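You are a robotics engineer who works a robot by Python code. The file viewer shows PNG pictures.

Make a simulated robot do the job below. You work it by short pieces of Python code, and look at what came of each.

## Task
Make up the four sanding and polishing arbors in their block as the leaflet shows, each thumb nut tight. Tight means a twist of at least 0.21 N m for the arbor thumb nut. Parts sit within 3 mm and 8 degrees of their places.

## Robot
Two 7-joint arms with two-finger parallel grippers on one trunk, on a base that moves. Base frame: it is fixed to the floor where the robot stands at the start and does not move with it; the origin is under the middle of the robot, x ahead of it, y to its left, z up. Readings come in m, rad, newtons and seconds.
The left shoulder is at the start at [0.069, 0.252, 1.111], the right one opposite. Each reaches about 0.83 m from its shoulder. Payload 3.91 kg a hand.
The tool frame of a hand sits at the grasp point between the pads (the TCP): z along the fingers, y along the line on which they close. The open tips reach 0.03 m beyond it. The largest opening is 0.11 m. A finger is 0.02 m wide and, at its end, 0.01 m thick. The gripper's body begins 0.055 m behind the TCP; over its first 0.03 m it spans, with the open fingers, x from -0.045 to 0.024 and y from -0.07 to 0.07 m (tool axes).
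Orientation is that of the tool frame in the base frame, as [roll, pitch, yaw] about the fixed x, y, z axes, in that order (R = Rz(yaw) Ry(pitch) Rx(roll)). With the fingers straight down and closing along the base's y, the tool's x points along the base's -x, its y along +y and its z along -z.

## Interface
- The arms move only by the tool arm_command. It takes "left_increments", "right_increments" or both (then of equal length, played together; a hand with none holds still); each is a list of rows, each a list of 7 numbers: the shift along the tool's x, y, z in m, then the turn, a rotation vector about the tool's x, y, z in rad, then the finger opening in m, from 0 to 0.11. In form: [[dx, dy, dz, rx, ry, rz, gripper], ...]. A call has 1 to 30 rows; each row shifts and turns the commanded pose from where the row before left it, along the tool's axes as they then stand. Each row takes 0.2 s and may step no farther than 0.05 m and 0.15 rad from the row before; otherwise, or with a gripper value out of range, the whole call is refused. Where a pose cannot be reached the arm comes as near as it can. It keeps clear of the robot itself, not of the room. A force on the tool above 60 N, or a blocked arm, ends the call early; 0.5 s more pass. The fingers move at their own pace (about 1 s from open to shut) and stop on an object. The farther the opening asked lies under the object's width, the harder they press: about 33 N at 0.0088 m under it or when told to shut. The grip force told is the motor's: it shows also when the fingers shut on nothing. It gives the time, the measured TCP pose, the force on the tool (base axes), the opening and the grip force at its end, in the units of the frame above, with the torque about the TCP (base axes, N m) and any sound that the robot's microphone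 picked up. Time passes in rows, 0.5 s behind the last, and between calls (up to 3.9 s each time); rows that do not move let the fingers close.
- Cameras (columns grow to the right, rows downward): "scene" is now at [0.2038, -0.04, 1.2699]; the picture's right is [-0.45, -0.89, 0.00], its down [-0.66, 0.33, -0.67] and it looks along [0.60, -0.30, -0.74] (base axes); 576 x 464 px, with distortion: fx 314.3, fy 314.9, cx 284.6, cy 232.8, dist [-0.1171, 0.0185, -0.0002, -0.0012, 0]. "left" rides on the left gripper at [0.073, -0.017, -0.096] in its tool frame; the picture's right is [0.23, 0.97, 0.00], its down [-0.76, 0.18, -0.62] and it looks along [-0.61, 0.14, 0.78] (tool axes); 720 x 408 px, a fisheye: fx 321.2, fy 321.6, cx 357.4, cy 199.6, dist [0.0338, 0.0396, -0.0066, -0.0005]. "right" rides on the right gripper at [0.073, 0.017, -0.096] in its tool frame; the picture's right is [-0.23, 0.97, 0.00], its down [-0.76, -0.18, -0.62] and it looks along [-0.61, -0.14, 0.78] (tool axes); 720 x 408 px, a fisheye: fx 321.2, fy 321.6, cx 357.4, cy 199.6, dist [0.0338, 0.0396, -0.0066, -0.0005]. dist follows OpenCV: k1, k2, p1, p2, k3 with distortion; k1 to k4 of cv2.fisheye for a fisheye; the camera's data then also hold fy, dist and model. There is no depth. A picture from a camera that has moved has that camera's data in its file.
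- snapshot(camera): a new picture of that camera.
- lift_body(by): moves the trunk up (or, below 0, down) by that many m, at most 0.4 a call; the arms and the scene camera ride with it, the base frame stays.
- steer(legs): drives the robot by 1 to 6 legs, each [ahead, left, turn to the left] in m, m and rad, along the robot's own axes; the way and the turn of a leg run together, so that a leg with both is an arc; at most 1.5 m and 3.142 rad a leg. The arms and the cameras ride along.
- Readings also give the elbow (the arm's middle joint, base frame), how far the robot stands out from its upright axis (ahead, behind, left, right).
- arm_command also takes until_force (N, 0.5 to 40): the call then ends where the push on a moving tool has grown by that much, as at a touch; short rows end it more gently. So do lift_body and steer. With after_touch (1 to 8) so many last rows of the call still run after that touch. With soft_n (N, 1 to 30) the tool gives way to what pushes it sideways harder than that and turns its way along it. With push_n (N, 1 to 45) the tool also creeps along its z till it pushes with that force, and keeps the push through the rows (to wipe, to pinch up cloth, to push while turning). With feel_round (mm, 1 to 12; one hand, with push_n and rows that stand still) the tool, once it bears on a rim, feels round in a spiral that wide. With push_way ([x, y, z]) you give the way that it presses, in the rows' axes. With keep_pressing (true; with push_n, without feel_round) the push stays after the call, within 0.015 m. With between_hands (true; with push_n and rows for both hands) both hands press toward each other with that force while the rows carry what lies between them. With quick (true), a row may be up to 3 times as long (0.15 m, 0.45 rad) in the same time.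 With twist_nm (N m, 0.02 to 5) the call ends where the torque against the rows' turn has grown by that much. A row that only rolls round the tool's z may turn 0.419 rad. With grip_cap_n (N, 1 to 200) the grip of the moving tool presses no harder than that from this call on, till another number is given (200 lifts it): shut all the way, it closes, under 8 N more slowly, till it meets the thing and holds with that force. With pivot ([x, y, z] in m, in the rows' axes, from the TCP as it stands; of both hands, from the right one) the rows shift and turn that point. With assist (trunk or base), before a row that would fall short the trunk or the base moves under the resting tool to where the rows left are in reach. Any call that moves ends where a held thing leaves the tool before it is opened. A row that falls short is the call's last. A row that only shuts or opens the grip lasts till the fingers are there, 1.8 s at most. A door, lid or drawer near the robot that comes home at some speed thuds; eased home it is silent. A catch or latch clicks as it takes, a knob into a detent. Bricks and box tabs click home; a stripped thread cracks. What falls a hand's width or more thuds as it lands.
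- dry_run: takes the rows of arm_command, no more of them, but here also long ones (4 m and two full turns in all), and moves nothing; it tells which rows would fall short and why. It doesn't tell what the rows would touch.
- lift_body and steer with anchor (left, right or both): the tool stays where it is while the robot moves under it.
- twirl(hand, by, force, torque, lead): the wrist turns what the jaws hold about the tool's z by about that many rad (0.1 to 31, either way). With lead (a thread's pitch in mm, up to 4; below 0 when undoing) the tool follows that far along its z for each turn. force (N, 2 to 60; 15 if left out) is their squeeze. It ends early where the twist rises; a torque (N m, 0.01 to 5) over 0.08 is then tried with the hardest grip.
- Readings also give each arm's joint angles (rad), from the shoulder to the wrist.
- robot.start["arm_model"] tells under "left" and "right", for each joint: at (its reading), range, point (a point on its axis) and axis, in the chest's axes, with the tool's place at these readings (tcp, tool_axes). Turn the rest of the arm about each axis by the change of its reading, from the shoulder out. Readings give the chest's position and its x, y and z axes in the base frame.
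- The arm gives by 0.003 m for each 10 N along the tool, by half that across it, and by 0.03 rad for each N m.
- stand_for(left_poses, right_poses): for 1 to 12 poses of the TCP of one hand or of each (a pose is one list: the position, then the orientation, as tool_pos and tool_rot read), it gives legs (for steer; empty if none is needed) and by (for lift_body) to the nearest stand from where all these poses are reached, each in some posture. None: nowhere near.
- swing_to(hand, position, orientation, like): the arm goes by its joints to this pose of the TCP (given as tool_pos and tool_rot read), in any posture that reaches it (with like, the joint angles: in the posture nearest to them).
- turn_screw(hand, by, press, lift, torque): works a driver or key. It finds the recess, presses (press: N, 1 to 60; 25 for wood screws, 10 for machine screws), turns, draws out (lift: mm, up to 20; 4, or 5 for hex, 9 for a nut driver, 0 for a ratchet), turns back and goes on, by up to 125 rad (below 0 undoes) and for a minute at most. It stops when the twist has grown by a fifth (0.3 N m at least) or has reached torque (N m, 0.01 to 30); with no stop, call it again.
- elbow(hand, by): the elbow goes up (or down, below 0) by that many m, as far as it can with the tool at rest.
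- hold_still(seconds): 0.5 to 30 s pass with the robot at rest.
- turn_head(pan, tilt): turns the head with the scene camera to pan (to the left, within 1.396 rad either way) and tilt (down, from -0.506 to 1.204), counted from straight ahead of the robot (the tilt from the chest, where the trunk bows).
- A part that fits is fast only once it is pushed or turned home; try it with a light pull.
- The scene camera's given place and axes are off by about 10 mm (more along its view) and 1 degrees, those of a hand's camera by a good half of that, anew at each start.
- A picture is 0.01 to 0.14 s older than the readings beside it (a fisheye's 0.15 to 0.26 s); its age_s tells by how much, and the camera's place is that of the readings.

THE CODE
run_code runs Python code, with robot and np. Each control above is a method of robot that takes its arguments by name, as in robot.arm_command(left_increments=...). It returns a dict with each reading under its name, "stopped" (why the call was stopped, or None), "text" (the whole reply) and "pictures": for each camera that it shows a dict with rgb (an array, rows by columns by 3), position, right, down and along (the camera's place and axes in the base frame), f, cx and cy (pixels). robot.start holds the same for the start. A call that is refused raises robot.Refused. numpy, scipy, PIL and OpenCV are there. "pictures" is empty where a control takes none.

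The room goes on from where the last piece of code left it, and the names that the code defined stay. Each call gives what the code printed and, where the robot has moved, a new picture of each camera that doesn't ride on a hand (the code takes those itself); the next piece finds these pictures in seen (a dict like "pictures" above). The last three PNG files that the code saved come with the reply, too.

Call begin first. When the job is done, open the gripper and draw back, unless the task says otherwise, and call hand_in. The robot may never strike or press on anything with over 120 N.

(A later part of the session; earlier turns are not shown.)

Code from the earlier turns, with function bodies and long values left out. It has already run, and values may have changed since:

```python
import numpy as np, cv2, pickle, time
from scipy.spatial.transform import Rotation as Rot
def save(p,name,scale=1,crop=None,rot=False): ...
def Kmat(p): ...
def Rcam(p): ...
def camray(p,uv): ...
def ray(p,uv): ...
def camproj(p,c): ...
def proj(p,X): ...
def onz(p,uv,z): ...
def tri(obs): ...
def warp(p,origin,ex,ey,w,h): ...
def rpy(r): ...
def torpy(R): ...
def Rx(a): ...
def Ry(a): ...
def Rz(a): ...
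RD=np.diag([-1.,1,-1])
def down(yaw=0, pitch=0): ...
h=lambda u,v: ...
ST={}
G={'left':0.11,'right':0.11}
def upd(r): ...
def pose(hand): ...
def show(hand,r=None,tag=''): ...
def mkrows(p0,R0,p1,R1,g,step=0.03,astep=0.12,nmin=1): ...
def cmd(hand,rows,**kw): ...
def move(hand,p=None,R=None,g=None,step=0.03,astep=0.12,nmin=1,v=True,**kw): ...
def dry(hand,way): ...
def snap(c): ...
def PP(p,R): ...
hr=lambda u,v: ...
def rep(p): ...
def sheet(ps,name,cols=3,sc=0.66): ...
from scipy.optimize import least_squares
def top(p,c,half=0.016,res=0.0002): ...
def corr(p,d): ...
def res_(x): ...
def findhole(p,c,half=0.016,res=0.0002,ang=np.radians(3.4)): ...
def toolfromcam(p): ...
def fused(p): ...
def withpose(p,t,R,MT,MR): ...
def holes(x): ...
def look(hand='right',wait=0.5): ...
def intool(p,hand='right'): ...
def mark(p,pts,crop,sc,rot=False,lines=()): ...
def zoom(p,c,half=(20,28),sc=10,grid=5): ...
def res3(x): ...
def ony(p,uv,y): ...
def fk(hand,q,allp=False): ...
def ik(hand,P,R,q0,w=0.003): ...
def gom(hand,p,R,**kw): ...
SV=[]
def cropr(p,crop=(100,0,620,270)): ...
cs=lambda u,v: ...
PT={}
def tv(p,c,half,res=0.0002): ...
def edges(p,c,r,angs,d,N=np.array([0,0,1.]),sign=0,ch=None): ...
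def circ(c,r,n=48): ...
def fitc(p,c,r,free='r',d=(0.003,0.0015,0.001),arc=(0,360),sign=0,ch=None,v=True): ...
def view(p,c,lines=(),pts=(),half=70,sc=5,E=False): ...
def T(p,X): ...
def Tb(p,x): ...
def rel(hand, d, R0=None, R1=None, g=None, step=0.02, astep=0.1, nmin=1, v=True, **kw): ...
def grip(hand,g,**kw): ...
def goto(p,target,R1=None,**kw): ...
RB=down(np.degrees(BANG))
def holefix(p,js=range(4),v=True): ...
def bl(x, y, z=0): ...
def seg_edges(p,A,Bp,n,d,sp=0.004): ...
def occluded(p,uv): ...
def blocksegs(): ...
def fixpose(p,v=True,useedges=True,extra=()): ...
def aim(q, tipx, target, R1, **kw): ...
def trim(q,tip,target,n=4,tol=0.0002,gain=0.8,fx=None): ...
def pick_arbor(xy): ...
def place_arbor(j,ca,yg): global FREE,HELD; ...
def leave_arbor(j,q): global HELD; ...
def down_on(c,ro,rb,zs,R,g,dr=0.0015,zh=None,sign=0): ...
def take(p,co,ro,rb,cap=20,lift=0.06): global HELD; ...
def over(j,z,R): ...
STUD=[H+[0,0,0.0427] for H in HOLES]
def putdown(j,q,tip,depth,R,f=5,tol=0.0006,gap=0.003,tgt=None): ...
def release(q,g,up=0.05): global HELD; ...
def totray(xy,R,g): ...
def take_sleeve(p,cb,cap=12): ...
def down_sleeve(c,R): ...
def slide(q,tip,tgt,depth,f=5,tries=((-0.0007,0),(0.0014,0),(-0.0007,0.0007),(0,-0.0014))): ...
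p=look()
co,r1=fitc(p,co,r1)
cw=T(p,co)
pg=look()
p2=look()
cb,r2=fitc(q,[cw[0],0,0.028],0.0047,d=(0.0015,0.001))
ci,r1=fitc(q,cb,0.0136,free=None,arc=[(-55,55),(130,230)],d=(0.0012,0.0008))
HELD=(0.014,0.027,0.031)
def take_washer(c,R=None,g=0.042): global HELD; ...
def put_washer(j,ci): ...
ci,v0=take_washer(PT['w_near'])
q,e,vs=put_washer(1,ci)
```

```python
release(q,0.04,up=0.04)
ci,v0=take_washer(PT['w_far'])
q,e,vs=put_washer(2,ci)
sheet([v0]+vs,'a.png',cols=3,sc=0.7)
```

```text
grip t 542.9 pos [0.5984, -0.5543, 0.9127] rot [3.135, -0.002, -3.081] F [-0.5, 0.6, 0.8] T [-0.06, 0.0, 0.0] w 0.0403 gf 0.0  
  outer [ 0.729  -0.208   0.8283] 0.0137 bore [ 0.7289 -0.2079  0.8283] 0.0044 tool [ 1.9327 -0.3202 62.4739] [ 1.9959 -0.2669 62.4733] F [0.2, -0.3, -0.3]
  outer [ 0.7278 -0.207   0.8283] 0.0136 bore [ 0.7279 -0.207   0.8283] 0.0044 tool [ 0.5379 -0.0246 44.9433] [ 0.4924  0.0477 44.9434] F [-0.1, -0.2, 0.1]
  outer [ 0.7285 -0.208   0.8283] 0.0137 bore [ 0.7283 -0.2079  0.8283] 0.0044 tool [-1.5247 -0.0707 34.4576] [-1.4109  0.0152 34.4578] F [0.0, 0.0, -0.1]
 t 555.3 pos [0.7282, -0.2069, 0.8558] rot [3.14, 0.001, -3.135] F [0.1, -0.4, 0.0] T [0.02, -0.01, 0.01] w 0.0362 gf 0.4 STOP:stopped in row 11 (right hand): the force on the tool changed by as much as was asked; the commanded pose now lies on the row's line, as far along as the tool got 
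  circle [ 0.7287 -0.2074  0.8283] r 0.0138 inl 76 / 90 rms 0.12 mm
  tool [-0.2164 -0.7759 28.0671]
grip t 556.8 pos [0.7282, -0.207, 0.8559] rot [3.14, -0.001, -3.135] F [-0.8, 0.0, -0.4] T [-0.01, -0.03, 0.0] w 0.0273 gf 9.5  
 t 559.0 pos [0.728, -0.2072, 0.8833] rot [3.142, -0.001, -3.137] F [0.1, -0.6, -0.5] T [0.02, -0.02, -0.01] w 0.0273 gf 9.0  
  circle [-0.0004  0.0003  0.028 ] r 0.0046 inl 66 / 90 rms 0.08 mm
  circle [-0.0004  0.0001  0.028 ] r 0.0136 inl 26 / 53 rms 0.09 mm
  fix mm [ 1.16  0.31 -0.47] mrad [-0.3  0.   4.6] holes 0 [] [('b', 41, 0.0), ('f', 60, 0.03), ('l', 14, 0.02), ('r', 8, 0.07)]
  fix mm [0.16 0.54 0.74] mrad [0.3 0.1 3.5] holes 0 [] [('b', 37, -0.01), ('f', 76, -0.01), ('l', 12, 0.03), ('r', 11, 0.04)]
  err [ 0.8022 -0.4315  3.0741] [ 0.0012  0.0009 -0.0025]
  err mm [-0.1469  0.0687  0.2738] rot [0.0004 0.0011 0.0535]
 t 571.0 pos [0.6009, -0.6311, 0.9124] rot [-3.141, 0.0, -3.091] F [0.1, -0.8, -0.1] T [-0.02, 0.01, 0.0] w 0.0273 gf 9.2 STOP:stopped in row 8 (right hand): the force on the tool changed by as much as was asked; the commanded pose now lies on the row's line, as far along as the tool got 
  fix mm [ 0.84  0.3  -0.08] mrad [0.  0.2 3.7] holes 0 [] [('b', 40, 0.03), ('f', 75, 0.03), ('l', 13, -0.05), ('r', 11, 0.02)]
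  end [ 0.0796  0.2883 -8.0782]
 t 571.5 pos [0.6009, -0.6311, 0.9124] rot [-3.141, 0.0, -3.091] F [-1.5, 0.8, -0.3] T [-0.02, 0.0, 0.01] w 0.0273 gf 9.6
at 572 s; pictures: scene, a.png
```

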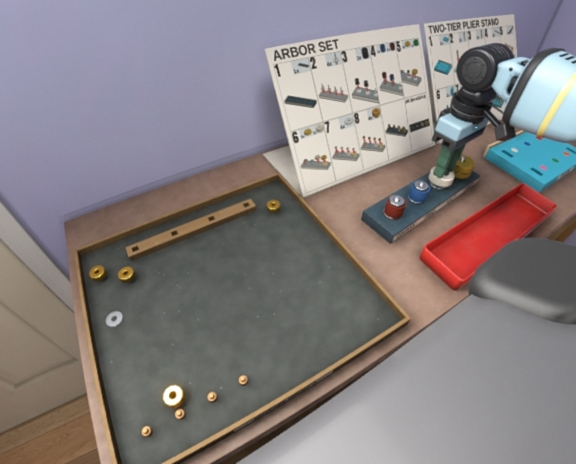

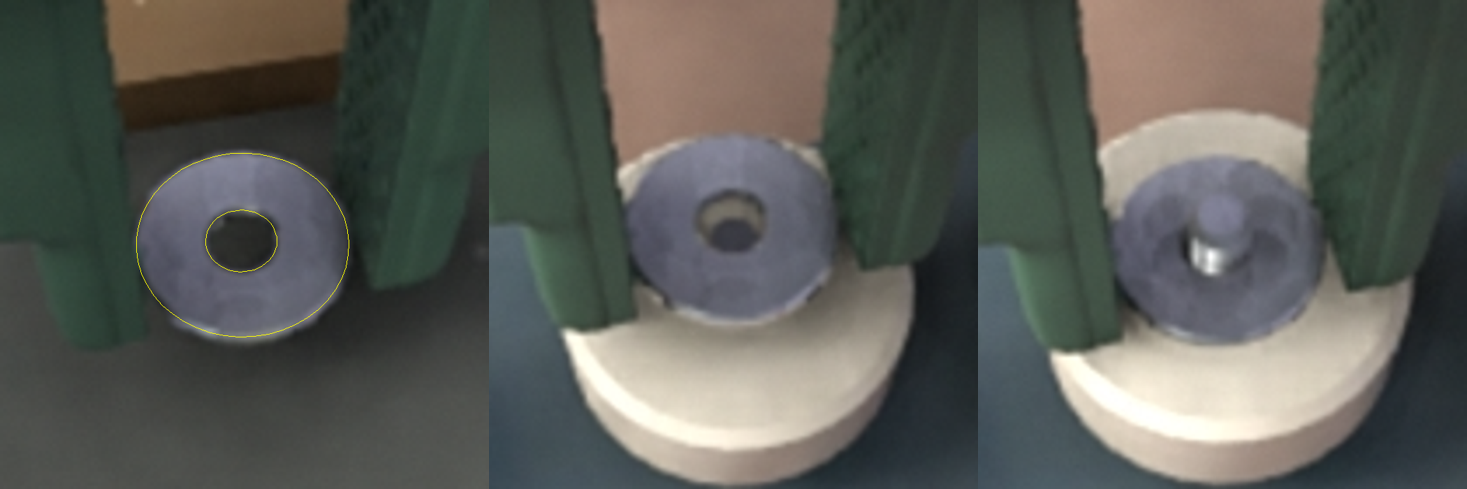

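```python
release(q,0.04,up=0.04)
ci,v0=take_washer([0.6745,0.0442],down(60))
rel('right',[0,0,0.04],step=0.02,v=False)
q,e,vs=put_washer(3,ci)
sheet([v0]+vs,'a.png',cols=3,sc=0.7)
```

```text
grip t 572.1 pos [0.6009, -0.6311, 0.9124] rot [-3.141, 0.0, -3.091] F [0.0, 0.3, -0.8] T [-0.04, 0.01, 0.02] w 0.0405 gf 0.0  
  outer [0.6759 0.0449 0.8283] 0.0137 bore [0.676  0.0448 0.8283] 0.0046 tool [-0.5528  2.9295 61.2582] [-0.515   2.8151 61.2579] F [-0.6, -0.1, 0.3]
  outer [0.6759 0.0453 0.8283] 0.0136 bore [0.6759 0.0452 0.8283] 0.0047 tool [-0.4265 -0.7013 46.1379] [-0.3889 -0.7881 46.1376] F [0.0, 0.1, -0.6]
  outer [0.6761 0.0453 0.8283] 0.0137 bore [0.676  0.0454 0.8283] 0.0047 tool [ 0.5529  0.2483 33.2976] [ 0.5316  0.3013 33.2978] F [0.3, 0.0, 1.2]
 t 586.2 pos [0.6745, 0.0453, 0.8552] rot [3.14, -0.002, -2.096] F [-0.5, 0.1, -0.7] T [0.01, 0.01, -0.01] w 0.0365 gf 0.0 STOP:stopped in row 10 (right hand): the force on the tool changed by as much as was asked; the commanded pose now lies on the row's line, as far along as the tool got 
  circle [0.675  0.0447 0.8283] r 0.0136 inl 74 / 90 rms 0.11 mm
  tool [ 0.8979 -0.4186 27.9155]
grip t 587.8 pos [0.6751, 0.0451, 0.8554] rot [3.14, -0.002, -2.096] F [0.9, -0.3, -0.6] T [0.02, 0.03, 0.01] w 0.0267 gf 9.5  
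 t 589.8 pos [0.6769, 0.045, 0.8848] rot [3.14, -0.002, -2.096] F [-0.2, 0.2, -0.5] T [0.0, 0.01, 0.02] w 0.0267 gf 9.1  
  circle [0.0006 0.     0.028 ] r 0.0048 inl 90 / 90 rms 0.07 mm
  circle [ 0.0007 -0.0001  0.028 ] r 0.0136 inl 36 / 53 rms 0.14 mm
  fix mm [ 1.23 -0.06 -0.67] mrad [ 0.1  0.3 -0. ] holes 0 [] [('b', 53, 0.15), ('f', 32, 0.09), ('l', 4, -0.08), ('r', 12, 0.0)]
  fix mm [-0.64  0.77  0.46] mrad [ 0.1 -0.1  1.2] holes 0 [] [('b', 45, -0.0), ('f', 58, -0.02), ('r', 7, 0.04)]
  err [ 0.2818 -0.4734  3.2016] [-0.     -0.0004  0.0058]
 t 605.1 pos [0.607, -0.7071, 0.912] rot [-3.141, 0.001, -3.08] F [-0.4, -0.2, -0.4] T [-0.04, 0.01, 0.0] w 0.0267 gf 9.8 STOP:stopped in row 8 (right hand): the force on the tool changed by as much as was asked; the commanded pose now lies on the row's line, as far along as the tool got 
  fix mm [0.37 1.32 0.92] mrad [ 0.5 -0.3  0.5] holes 0 [] [('b', 39, -0.06), ('f', 56, -0.02), ('r', 8, 0.06)]
  end [-0.4683 -0.1278 -7.887 ]
 t 605.6 pos [0.607, -0.7071, 0.912] rot [-3.141, 0.001, -3.08] F [-0.2, -0.9, -0.1] T [0.02, -0.01, -0.01] w 0.0267 gf 9.3
at 606 s; pictures: scene, a.png
```

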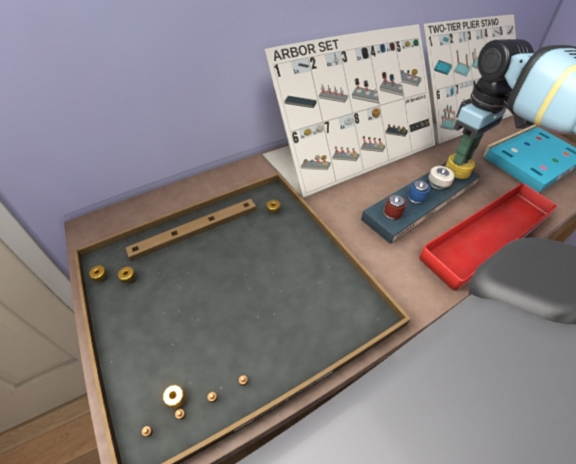

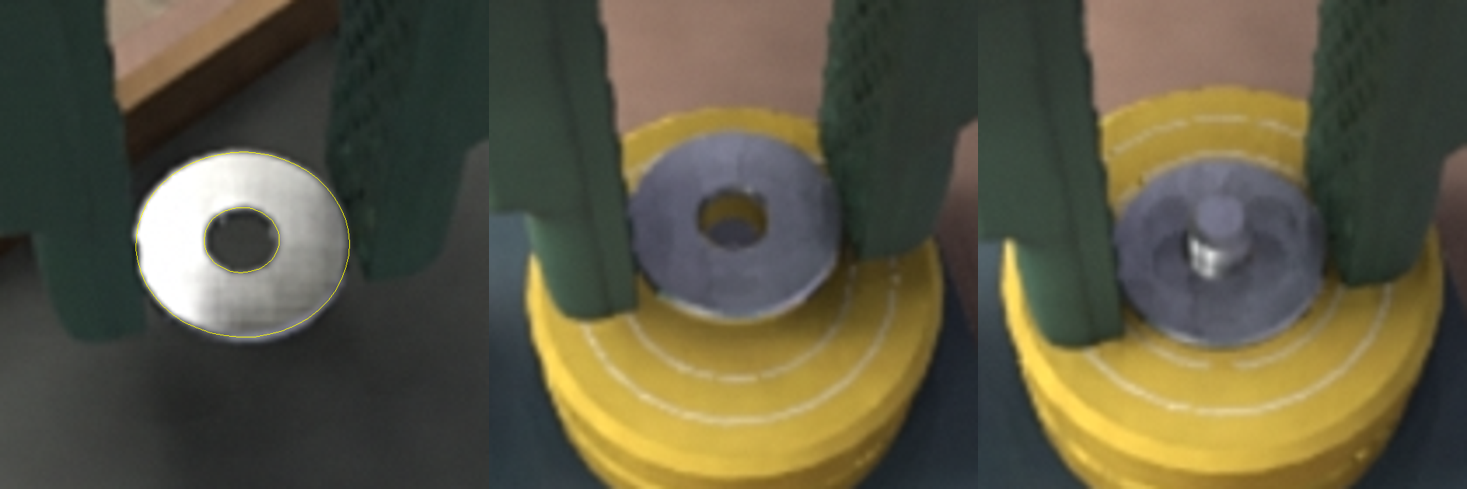

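```python
release(q,0.04,up=0.04)
gom('right',[0.57,-0.59,0.94],down(3,22),g=0.11,v=False); q=look(); save(q,'a.png',2.6,crop=(90,0,630,270),rot=True)
totray([0.70,-0.29],down(0),0.06)
gom('right',[0.715,-0.30,0.89],down(0,25),v=False); p=look()
v0=view(p,PT['n_right']-[0,0,0.006],[],half=50,sc=7)
gom('right',[0.73,-0.30,0.92],down(0,0),v=False)
p,co,r1,cb,r2=down_on([0.749,-0.2993,0.842],0.013,0.0045,[0.882],down(0),0.046)
sheet([v0,view(p,co,[circ(co,r1),circ(cb,r2)],half=50,sc=7)],'b.png',cols=2,sc=1)
```

```text
grip t 606.1 pos [0.6076, -0.7054, 0.9111] rot [-3.141, 0.001, -3.08] F [-0.5, -0.9, 1.1] T [-0.12, 0.03, 0.0] w 0.0399 gf 0.0  
  outer [ 0.7479 -0.2997  0.842 ] 0.0133 bore [ 0.7481 -0.2995  0.842 ] 0.0047 tool [ 1.6542  1.6811 57.4496] [ 1.3973  1.8795 57.4489] F [-0.4, -0.6, -0.5]
  outer [ 0.7481 -0.299   0.842 ] 0.0134 bore [ 0.7483 -0.299   0.842 ] 0.0051 tool [-0.0749 -1.1972 41.0542] [-0.2147 -1.279  41.0544] F [1.1, -0.2, -0.6]
at 620 s; pictures: scene, a.png, b.png
```

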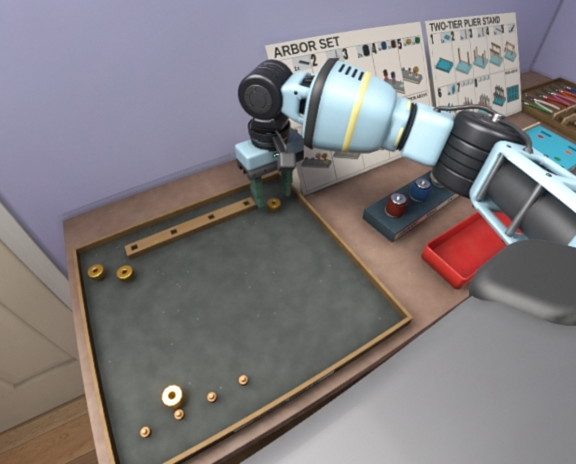

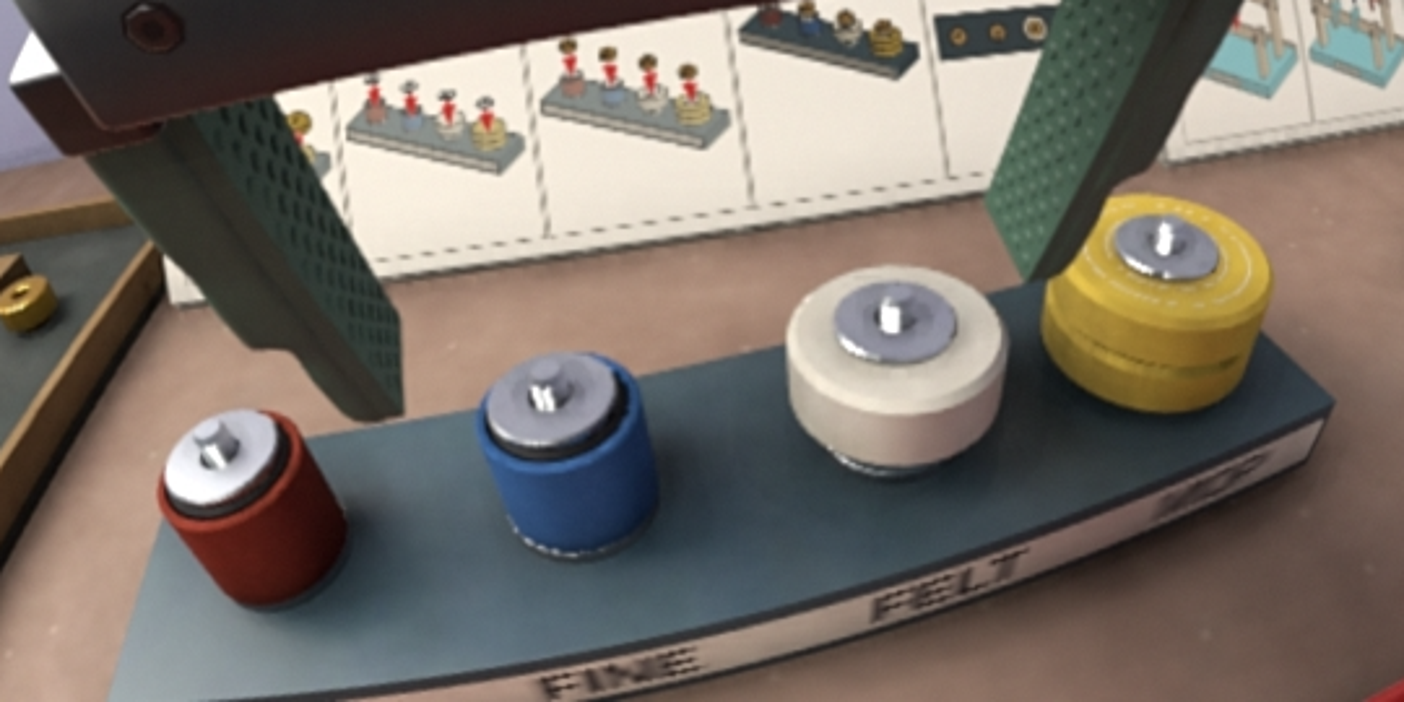

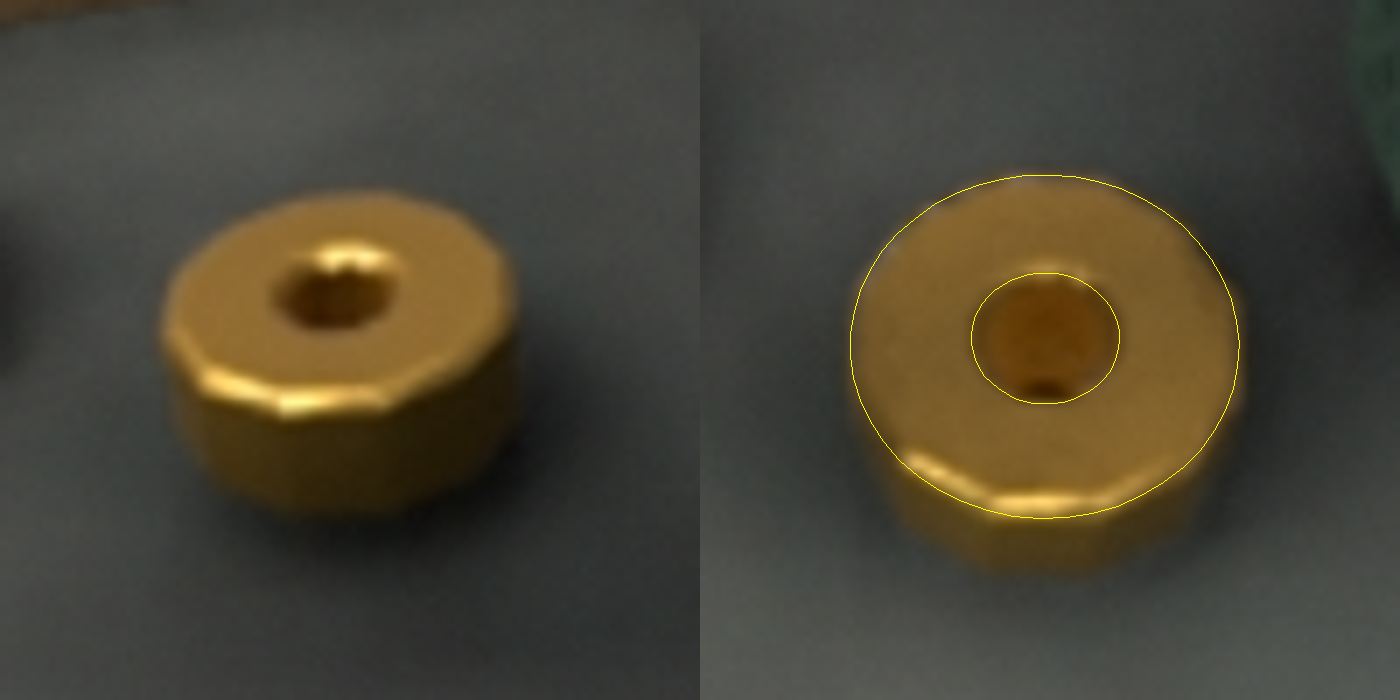

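```python
def nutphase(p,c,r=0.0134):
    E=edges(p,c,r,np.radians(np.arange(0,360,2)),0.001); X=onz(p,E,c[2])-c
    a=np.arctan2(X[:,1],X[:,0]); rr=np.hypot(X[:,0],X[:,1])
    def f(x):
        Y=X[:,:2]-x[:2]; a=np.arctan2(Y[:,1],Y[:,0]); d=(a-x[3]+np.pi/12)%(np.pi/6)-np.pi/12
        return np.hypot(*Y.T)*np.cos(d)-x[2]
    ss=[least_squares(f,[0,0,r*0.985,ph],loss='cauchy',f_scale=0.00012,x_scale=[1e-3,1e-3,1e-3,0.1]) for ph in np.radians([-10,0,10])]
    s=min(ss,key=lambda s:s.cost); ph=(np.degrees(s.x[3])+15)%30-15
    print('  12-gon: flat normal at %.1f deg, apothem %.4f'%(ph,s.x[2]),s.x[:2]*1e3,'inl',(abs(s.fun)<0.0002).mean())
    cc=c+[s.x[0],s.x[1],0]; A=np.radians(ph+15+30*np.arange(13))
    return ph,cc,cc+s.x[2]/np.cos(np.pi/12)*np.c_[np.cos(A),np.sin(A),0*A]
ph,cc,poly=nutphase(p,co)
v0=view(p,cc,[poly],half=50,sc=7)
Rn=down(ph)
goto(p,[cc[0],cc[1],0.875],Rn,step=0.006,v=False)
p=look(); co,r1=fitc(p,cc,0.0134); ph,cc,poly=nutphase(p,co)
goto(p,[cc[0],cc[1],0.8625],None,step=0.004,v=False)
p=look(); co,r1=fitc(p,cc,0.0134); ph,cc,poly=nutphase(p,co); print(T(p,cc)*1e3,Rot.from_matrix(p['T'][1]@RD.T).as_rotvec(degrees=True)); show('right')
sheet([v0,view(p,cc,[poly],half=70,sc=5)],'b.png',cols=2,sc=1)
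```

```text
12-gon: flat normal at 13.9 deg, apothem 0.0132 [-0.0024  0.0075] inl 0.5777777777777777
  circle [ 0.7485 -0.2995  0.842 ] r 0.0133 inl 67 / 90 rms 0.17 mm
  12-gon: flat normal at -11.4 deg, apothem 0.0131 [-0.0009  0.0146] inl 0.6388888888888888
  circle [ 0.7481 -0.2987  0.842 ] r 0.0133 inl 58 / 90 rms 0.16 mm
  12-gon: flat normal at -13.8 deg, apothem 0.0131 [0.0504 0.114 ] inl 0.6888888888888889
[ 0.6005 -0.1798 19.5965] [-0.0606 -0.0125 13.928 ]
 t 623.2 pos [0.7483, -0.2986, 0.8619] rot [-3.14, 0.0, -2.899] F [-1.1, 0.4, 0.3] T [0.01, -0.03, 0.01] w 0.046 gf 0.0
at 623 s; pictures: scene, b.png
```

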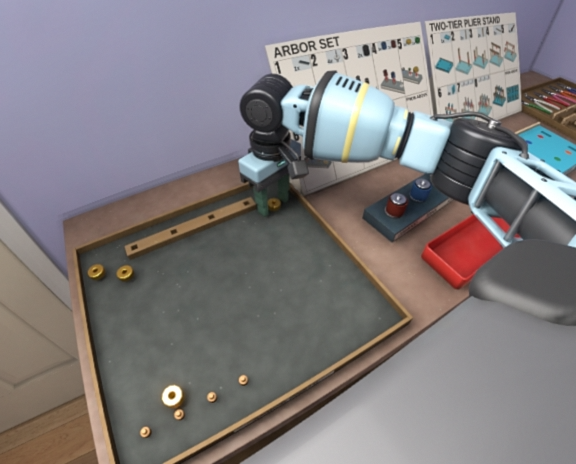

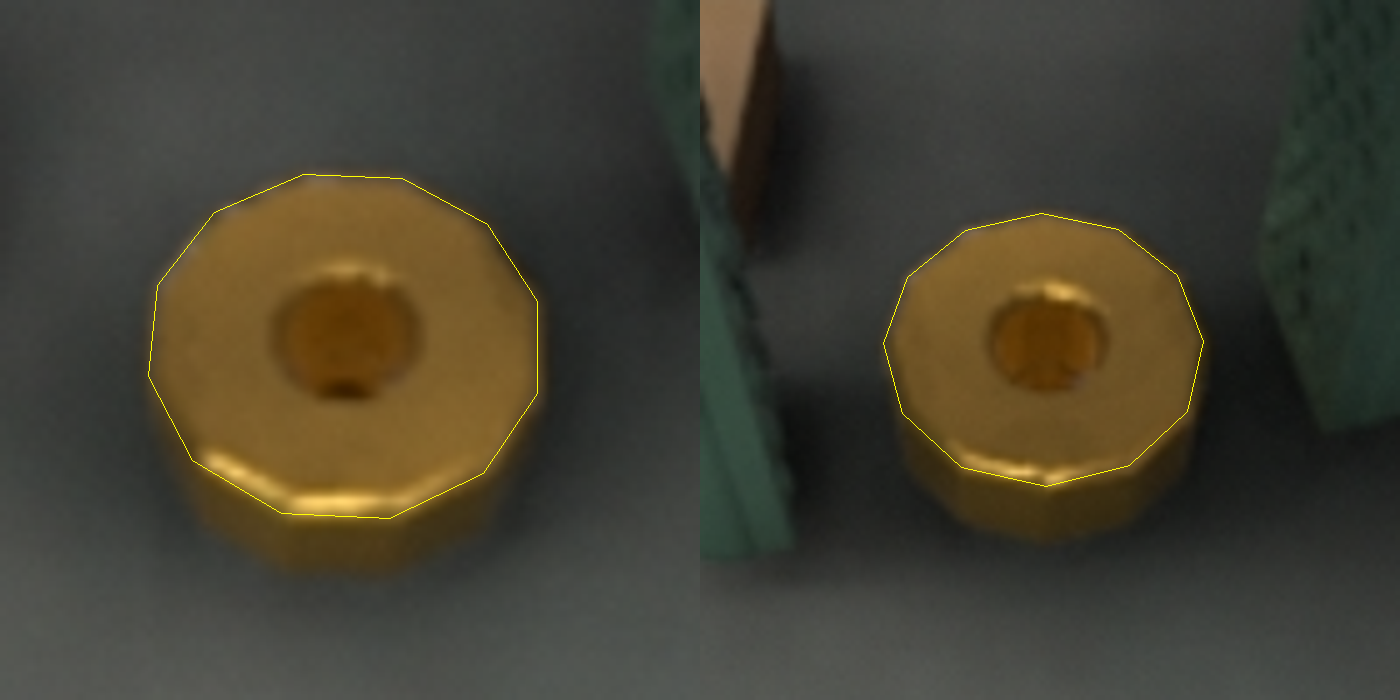

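```python
def take_nut(p,cc):
    global HELD
    c0=T(p,cc)
    grip('right',0.033); grip('right',0.0,grip_cap_n=20)
    rel('right',[0,0,0.01],p['T'][1],step=0.003,v=False); rel('right',[0,0,0.05],p['T'][1],step=0.015)
    p2=look(); q=intool(p2); HELD=(0.014,0.018,0.037)
    ci,r1=fitc(q,[c0[0],0,c0[2]],0.0133,free=None,arc=[(-60,60),(120,240)],d=(0.0012,0.0008)); cb,r2=fitc(q,ci,0.005,d=(0.001,0.001))
    return ci,view(q,ci,[circ(ci,r1),circ(cb,r2)],half=70,sc=5)
ci,v0=take_nut(p,cc)
q=over(0,0.96,RB)
tip=np.array([ci[0],0,ci[2]+0.0157])
q,e,q0=putdown(0,q,tip,0.004,RB,tol=0.0005,f=3)
sheet([v0,view(q0,STUD[0],[],half=70,sc=5),view(q,STUD[0],[],half=70,sc=5)],'a.png',cols=3,sc=0.7)
print(ST['right_joint angles'])
```

```text
grip t 624.2 pos [0.7483, -0.2987, 0.862] rot [-3.14, 0.0, -2.899] F [0.2, -1.3, 0.0] T [0.02, -0.01, 0.01] w 0.035 gf 0.0  
grip t 625.1 pos [0.7483, -0.2987, 0.8619] rot [-3.14, 0.0, -2.899] F [0.0, 0.3, 1.0] T [-0.02, 0.0, -0.03] w 0.0268 gf 19.1  
 t 627.3 pos [0.7488, -0.2985, 0.9216] rot [-3.14, 0.002, -2.899] F [0.1, 0.3, -0.2] T [0.0, 0.0, -0.03] w 0.0267 gf 19.5  
  circle [0.0007 0.     0.0196] r 0.0133 inl 49 / 60 rms 0.16 mm
  circle [0.0005 0.0003 0.0196] r 0.0047 inl 80 / 90 rms 0.15 mm
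  fix mm [ 0.98  0.51 -0.5 ] mrad [-0.8  0.9 -0.8] holes 0 [] [('b', 44, 0.23), ('f', 75, 0.11), ('l', 17, -0.05), ('r', 7, -0.24)]
  fix mm [ 0.75  0.24 -0.91] mrad [ 1.1 -0.1 -1.7] holes 0 [] [('b', 37, -0.04), ('f', 76, -0.02), ('l', 15, 0.02), ('r', 5, 0.19)]
  err [ 0.0762 -0.1119  2.3281] [ 0.0014 -0.0064 -0.0007]
 t 635.9 pos [0.5944, -0.4781, 0.9258] rot [3.141, 0.007, -3.084] F [1.7, 0.0, 1.1] T [0.02, -0.03, 0.04] w 0.0267 gf 19.0 STOP:stopped in row 4 (right hand): the force on the tool changed by as much as was asked; the commanded pose now lies on the row's line, as far along as the tool got 
  fix mm [-0.1  -0.11 -1.03] mrad [ 0.1  0.5 -1.6] holes 0 [] [('b', 38, 0.1), ('f', 76, 0.03), ('l', 15, -0.02), ('r', 7, -0.07)]
  end [ 0.3096 -0.0415 -1.36  ]
 t 636.4 pos [0.5944, -0.4781, 0.9258] rot [3.141, 0.007, -3.084] F [0.6, -0.4, 0.2] T [0.0, 0.01, 0.03] w 0.0267 gf 18.9  
[1.775, 1.356, -1.203, 1.89, 1.529, -1.653, 0.456]
at 636 s; pictures: scene, a.png
```

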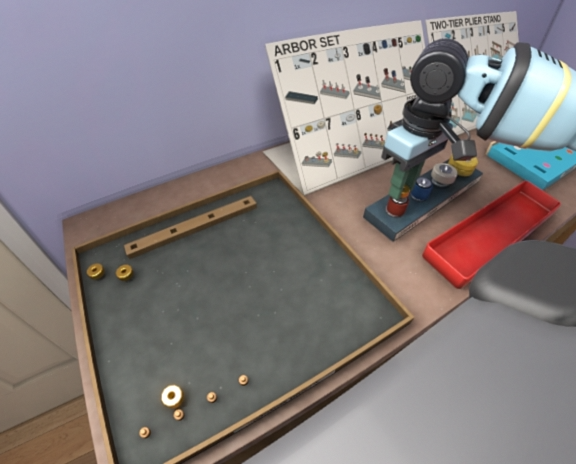

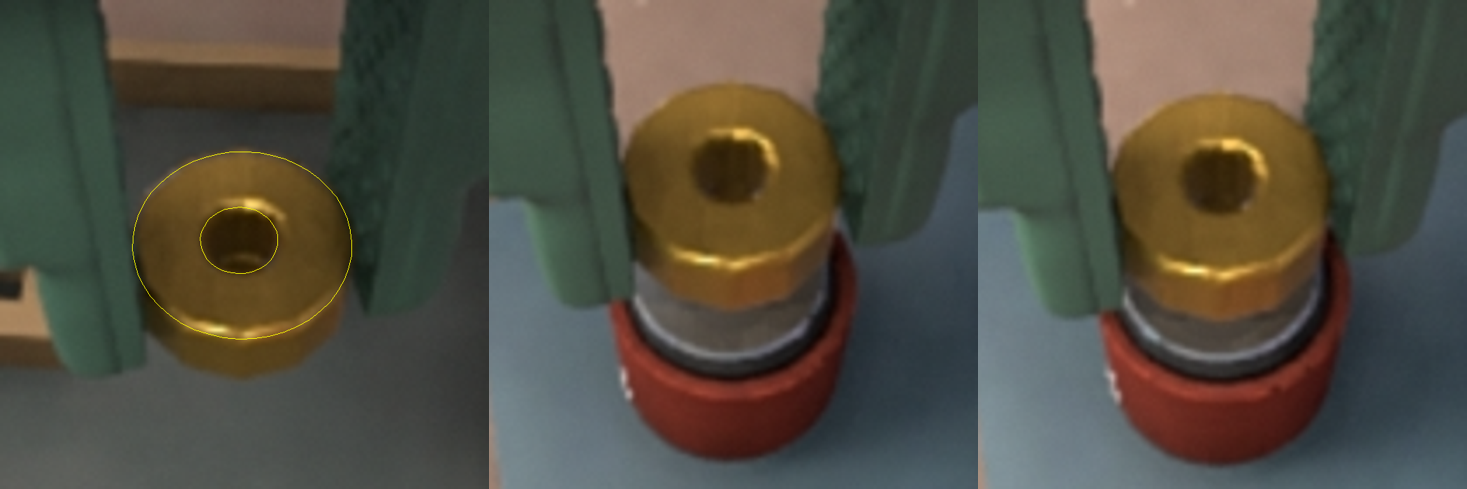

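```python
def roll(a,step=0.25,dz=0.0,**kw):
    n=int(np.ceil(abs(a)/step)); r=cmd('right',[[0,0,dz/n,0,0,a/n,G['right']]]*n,**kw); show('right',r,'roll %.2f'%a); print('    q7',r['right_joint angles'][6]); return r
print(dry('right',[(pose('right')[0],down(3+110)),(pose('right')[0],down(3)),(pose('right')[0],down(3-120))]))
pv=[0.0005,0,0]
r=roll(-1.8,push_n=3,pivot=pv); print(r['text'])
p=look(); v0=view(p,STUD[0],[],half=70,sc=5)
r=roll(1.8,push_n=3,pivot=pv,twist_nm=0.12)
q=fixpose(look()); print((Tb(q,tip)-STUD[0])*1e3)
sheet([v0,view(q,STUD[0],[],half=70,sc=5)],'a.png',cols=2,sc=1)
```

```text
every row is in reach
roll -1.80 t 638.5 pos [0.594, -0.4787, 0.9233] rot [-3.136, -0.005, -1.29] F [3.4, -1.4, -0.7] T [0.0, -0.08, -0.25] w 0.0269 gf 17.3  
    q7 -1.34
time_s: 638.5
left_tool_pos: [0.471, 0.3286, 1.1205]
left_tool_rot: [3.141, 0.001, 3.135]
left_wrist_force: [0.3, 1.3, -0.2]
left_torque: [0.0, -0.03, -0.01]
left_grip_width: 0.11
left_finger_force: 0.2
left_joint angles: [0.66, 2.035, 0.333, 2.222, 2.232, -1.644, 0.724]
left_elbow: [0.2279, 0.5132, 1.268]
right_tool_pos: [0.594, -0.4787, 0.9233]
right_tool_rot: [-3.136, -0.005, -1.29]
right_wrist_force: [3.4, -1.4, -0.7]
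right_torque: [0.0, -0.08, -0.25]
right_grip_width: 0.0269
right_finger_force: 17.3
right_joint angles: [1.709, 1.351, -1.131, 1.892, 1.517, -1.665, -1.34]
right_elbow: [0.313, -0.6038, 1.0866]
right joints allow a turn about the tool's z of: [4.363, -1.571]
trunk travel left (down, up): [-0.373, 0.142]
robot x, y, heading: [0.1524, -0.0285, -0.009]
stands out: [0.508, 0.3, 0.625, 0.641]
chest position: [0.2017, -0.0309, 1.1189]
chest axes: [[0.8733, -0.0069, -0.4872], [0.0081, 1.0, 0.0002], [0.4871, -0.0041, 0.8733]]
head pan, tilt: [-0.552, 0.85]
roll 1.80 t 641.0 pos [0.5938, -0.4785, 0.9229] rot [-3.137, 0.006, -3.084] F [-1.0, -0.2, 2.1] T [-0.03, 0.05, 0.05] w 0.0267 gf 19.3  
    q7 0.452
  fix mm [ 0.79  0.26 -1.09] mrad [ 0.9  0.3 -1. ] holes 0 [] [('b', 37, 0.02), ('f', 76, 0.01), ('l', 15, -0.01), ('r', 5, -0.01)]
[-0.1752 -0.0725 -3.5743]
at 641 s; pictures: scene, a.png
```

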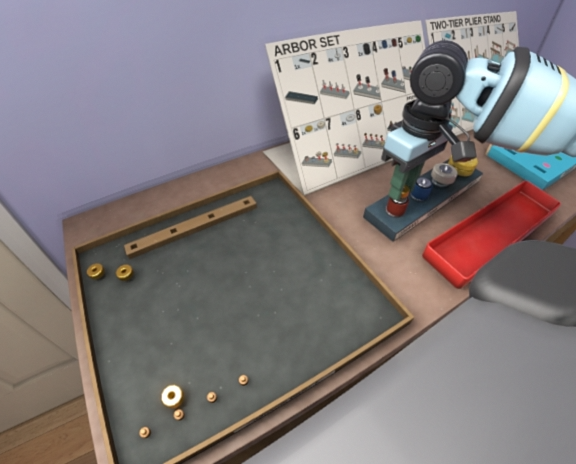

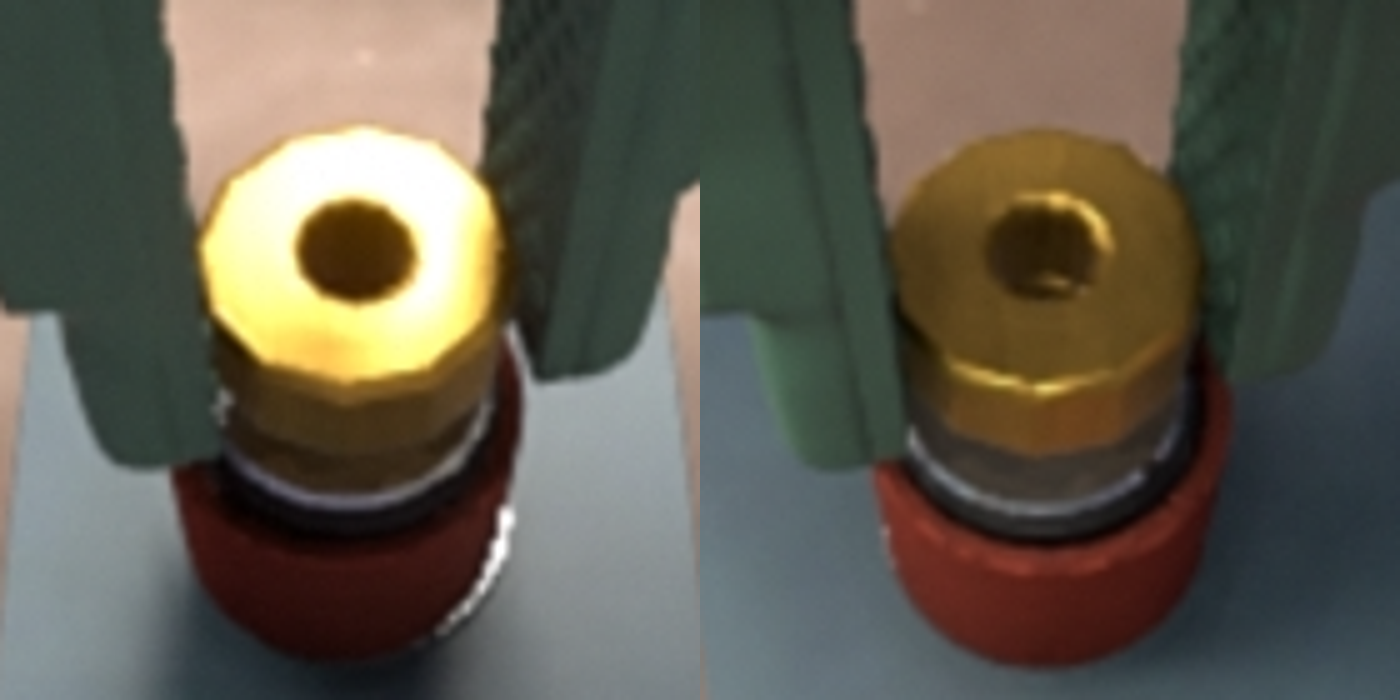

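```python
r=roll(2.2,push_n=2,pivot=pv,twist_nm=0.12)
p=look(wait=1.0); show('right'); z0=p['T'][0][2]
v0=view(p,STUD[0],[],half=70,sc=5)
r=rel('right',[0,0,0.0025],p['T'][1],step=0.0005,until_force=4)
p=look(); show('right'); print(z0,p['T'][0][2])
sheet([v0,view(p,STUD[0],[],half=70,sc=5)],'a.png',cols=2,sc=1)
```

```text
roll 2.20 t 643.7 pos [0.5919, -0.4788, 0.9227] rot [3.133, -0.01, 0.997] F [3.6, -0.1, 1.4] T [-0.02, -0.06, 0.02] w 0.0267 gf 19.7  
    q7 2.651
 t 644.7 pos [0.5918, -0.4788, 0.9228] rot [3.133, -0.01, 0.997] F [3.2, 1.4, 3.2] T [0.01, -0.12, 0.07] w 0.0267 gf 19.5  
 t 646.2 pos [0.5938, -0.4804, 0.9241] rot [3.138, -0.005, 0.996] F [0.8, -0.7, -3.0] T [0.04, -0.03, 0.01] w 0.0267 gf 19.6  
 t 646.7 pos [0.5939, -0.4803, 0.9245] rot [3.14, -0.005, 0.996] F [0.0, -1.0, -1.4] T [0.04, -0.04, 0.0] w 0.0267 gf 19.2  
0.922696529843755 0.9243598873570177
at 647 s; pictures: scene, a.png
```

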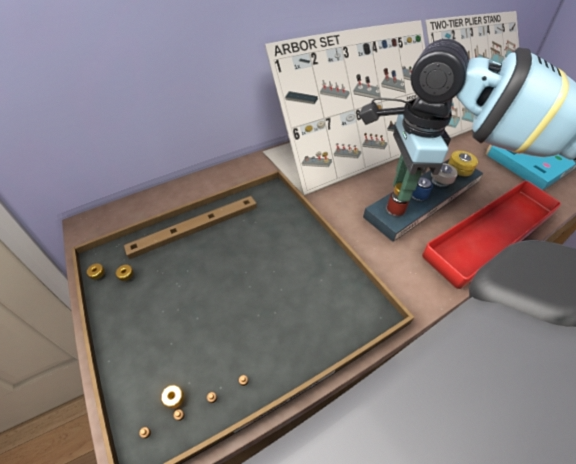

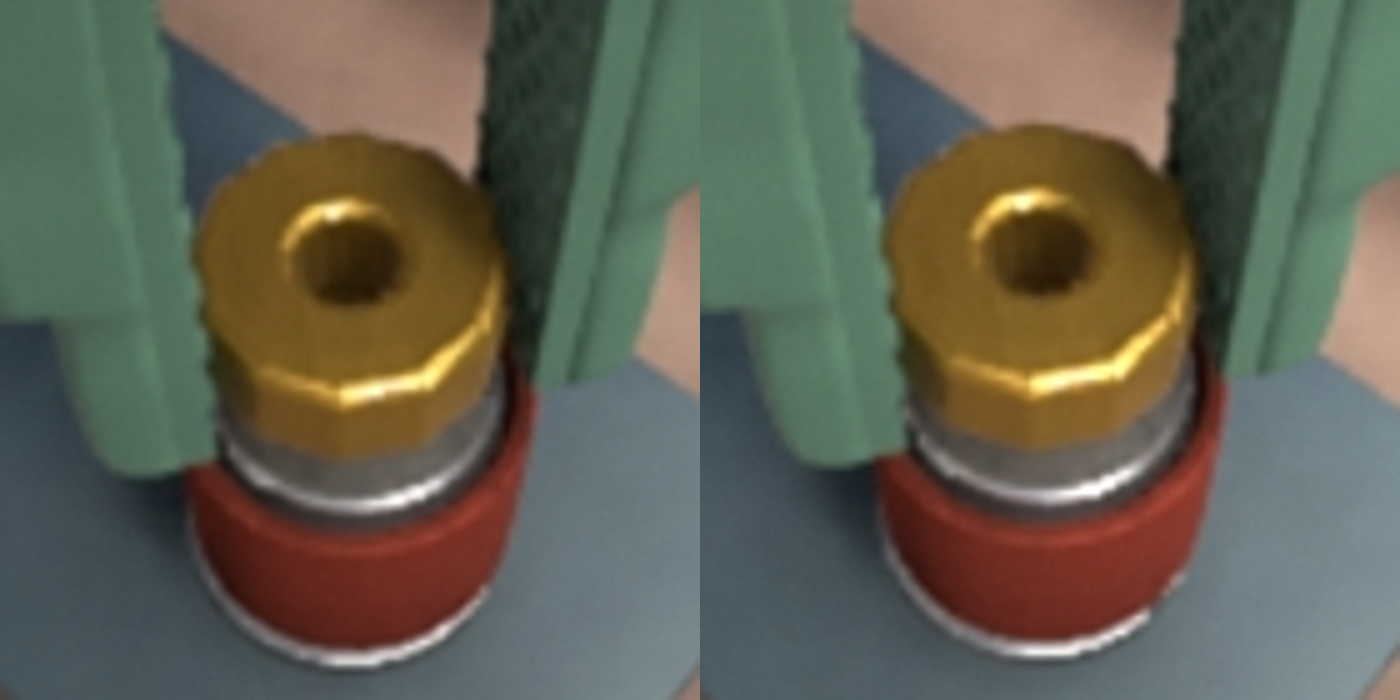

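```python
r=rel('right',[0,0,-0.003],p['T'][1],step=0.0005,until_force=3)
grip('right',0.035)
r=roll(-2.2,step=0.4)
q=fixpose(look()); co,r1=fitc(q,[STUD[0][0],STUD[0][1],q['T'][0][2]-0.0196],0.0133); print(T(q,co)*1e3,(co-STUD[0])*1e3,Rot.from_matrix(q['T'][1]@RD.T).as_rotvec())
v0=view(q,STUD[0],[circ(co,r1)],half=70,sc=5)
r=upd(robot.twirl(hand='right',by=9.0,force=12,lead=1.25)); print(r['text']); G['right']=ST['right_grip_width']
q=fixpose(look()); print(q['T'][0]-STUD[0])
sheet([v0,view(q,STUD[0],[],half=70,sc=5)],'a.png',cols=2,sc=1)
```

```text
t 648.6 pos [0.5933, -0.4787, 0.9225] rot [3.138, -0.005, 0.996] F [0.0, 0.6, 0.4] T [0.01, 0.0, 0.0] w 0.0267 gf 19.4 STOP:stopped in row 6 (right hand): the force on the tool changed by as much as was asked; the commanded pose now lies on the row's line, as far along as the tool got 
grip t 649.1 pos [0.5935, -0.4801, 0.9221] rot [3.14, -0.005, 0.996] F [0.1, -0.7, 0.5] T [-0.04, 0.01, 0.01] w 0.0345 gf 0.0  
roll -2.20 t 650.8 pos [0.5906, -0.4801, 0.9233] rot [3.141, 0.006, -3.076] F [-0.2, 0.7, 0.5] T [0.04, 0.02, 0.0] w 0.0345 gf 0.0  
    q7 0.442
  fix mm [ 1.51  0.82 -0.83] mrad [ 0.5  0.4 -0.3] holes 0 [] [('b', 35, 0.06), ('f', 76, 0.02), ('l', 13, -0.01), ('r', 6, -0.01)]
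  circle [ 0.5955 -0.479   0.9024] r 0.0133 inl 62 / 90 rms 0.14 mm
[-2.5278 -0.105  19.6138] [ 1.5149 -0.3969 12.1571] [ 0.0033 -0.0053  0.0607]
time_s: 687.0
left_tool_pos: [0.4707, 0.3288, 1.1205]
left_tool_rot: [3.141, 0.001, 3.135]
left_wrist_force: [1.0, 0.2, 1.3]
left_mean force: [-0.23, -0.02, 0.11]
left_torque: [0.0, -0.01, -0.01]
left_grip_width: 0.11
left_finger_force: 0.0
left_joint angles: [0.654, 2.033, 0.328, 2.227, 2.227, -1.639, 0.726]
left_elbow: [0.2266, 0.5155, 1.271]
right_tool_pos: [0.594, -0.4788, 0.9213]
right_tool_rot: [3.141, 0.001, -2.664]
right_wrist_force: [-0.4, 0.4, 0.5]
right_mean force: [-0.1, 0.33, 0.05]
right_torque: [-0.02, -0.03, 0.03]
right_grip_width: 0.0422
right_finger_force: 0.0
right_joint angles: [1.229, 1.229, -0.545, 1.885, 1.386, -1.841, 0.007]
right_elbow: [0.3164, -0.592, 1.0329]
trunk travel left (down, up): [-0.376, 0.139]
robot x, y, heading: [0.1524, -0.0285, -0.009]
stands out: [0.498, 0.299, 0.626, 0.636]
chest position: [0.2011, -0.0302, 1.1211]
chest axes: [[0.8752, -0.0071, -0.4836], [0.0081, 1.0, 0.0], [0.4836, -0.0039, 0.8753]]
head pan, tilt: [-0.552, 0.85]
fingers rolled: 9.006
strokes: 5
  fix mm [ 0.79  0.09 -1.44] mrad [0.1 0.4 0.7] holes 0 [] [('b', 43, 0.03), ('f', 59, 0.06), ('l', 7, -0.01)]
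[ 0.0005 -0.0002  0.0293]
at 688 s; pictures: scene, a.png
```

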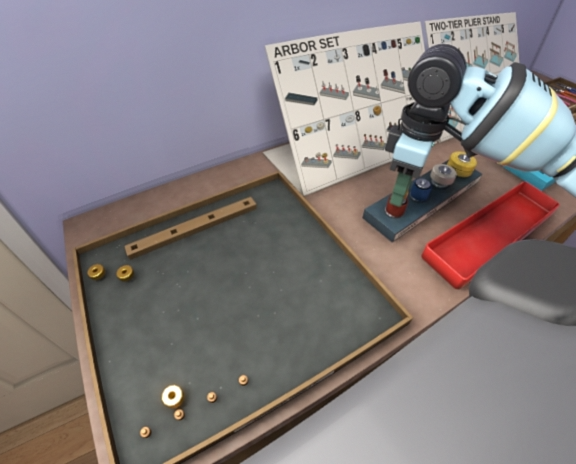

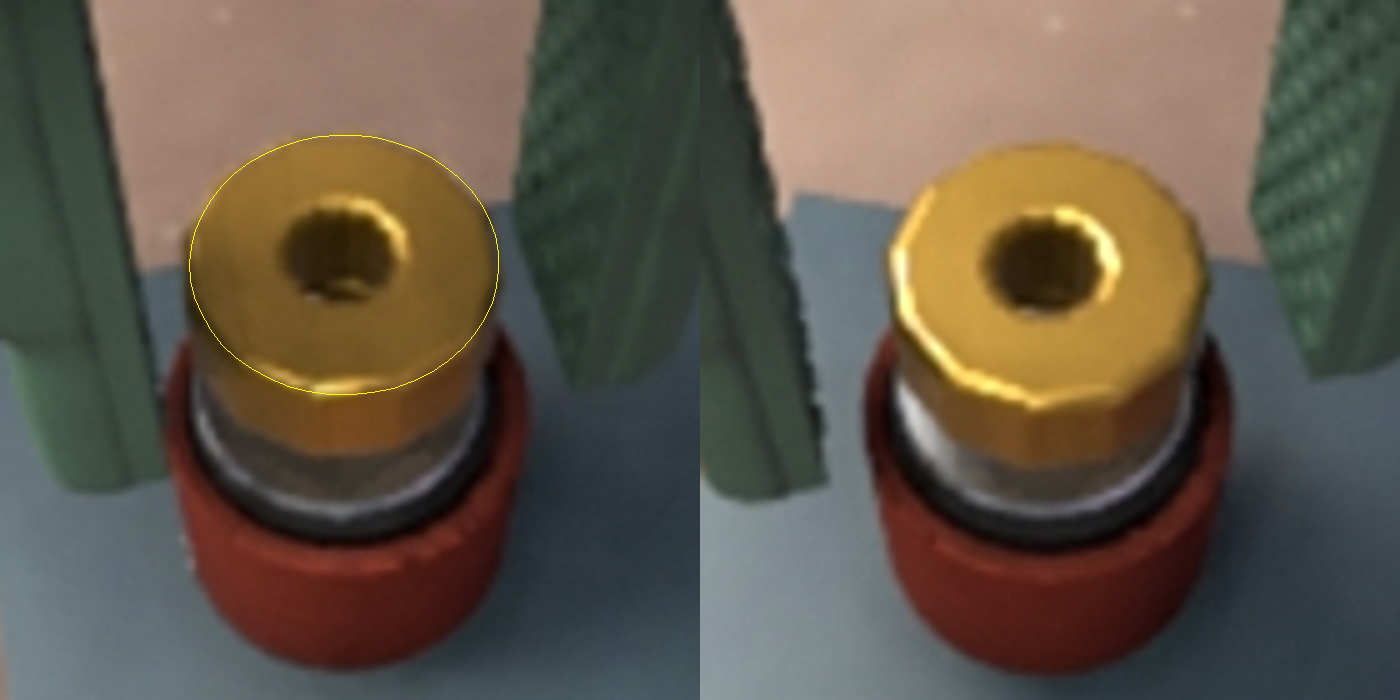

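```python
r=upd(robot.elbow(hand='right',by=0.08)); show('right'); print(ST['right_joint angles'],ST['right_elbow'])
def short(r): print({k:v for k,v in r.items() if k not in robot.start and k not in('text','pictures') and not k.startswith('left')}, r['stopped']); print('   ',r['text'].split('head pan, tilt')[1].split('\n',1)[-1].replace('\n',' | ')); show('right',r)
r=upd(robot.twirl(hand='right',by=16.0,force=12,lead=1.25,torque=0.30)); short(r); G['right']=ST['right_grip_width']
q=fixpose(look()); print(q['T'][0]-STUD[0],ST['right_joint angles'])
sheet([view(q,STUD[0],[],half=70,sc=6)],'a.png',cols=1,sc=1)
```

```text
t 689.6 pos [0.5939, -0.4788, 0.9214] rot [3.141, 0.001, -2.664] F [0.1, -0.2, -0.3] T [0.0, -0.02, -0.01] w 0.0422 gf 0.1  
[2.039, 1.367, -1.527, 1.885, 1.566, -1.58, 0.033] [0.3117, -0.6039, 1.1111]
{'right_mean force': [0.06, 0.01, -0.02], 'fingers rolled': 12.741, 'strokes': 8} it turns too hard, or the strokes slip, at about 0.29 N m
    fingers rolled: 12.741 | strokes: 8 | stopped: it turns too hard, or the strokes slip, at about 0.29 N m
 t 753.5 pos [0.5941, -0.4789, 0.9195] rot [-3.139, -0.003, 3.134] F [0.2, -1.2, -0.5] T [-0.01, -0.01, 0.0] w 0.0428 gf 0.1 STOP:it turns too hard, or the strokes slip, at about 0.29 N m 
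  fix mm [ 0.44 -0.2  -1.22] mrad [ 0.  1. -1.] holes 0 [] [('b', 31, 0.22), ('f', 76, 0.06), ('l', 12, -0.02), ('r', 5, -0.15)]
[0.0006 0.     0.0283] [1.239, 1.229, -0.56, 1.883, 1.386, -1.841, 0.496]
at 754 s; pictures: scene, a.png
```

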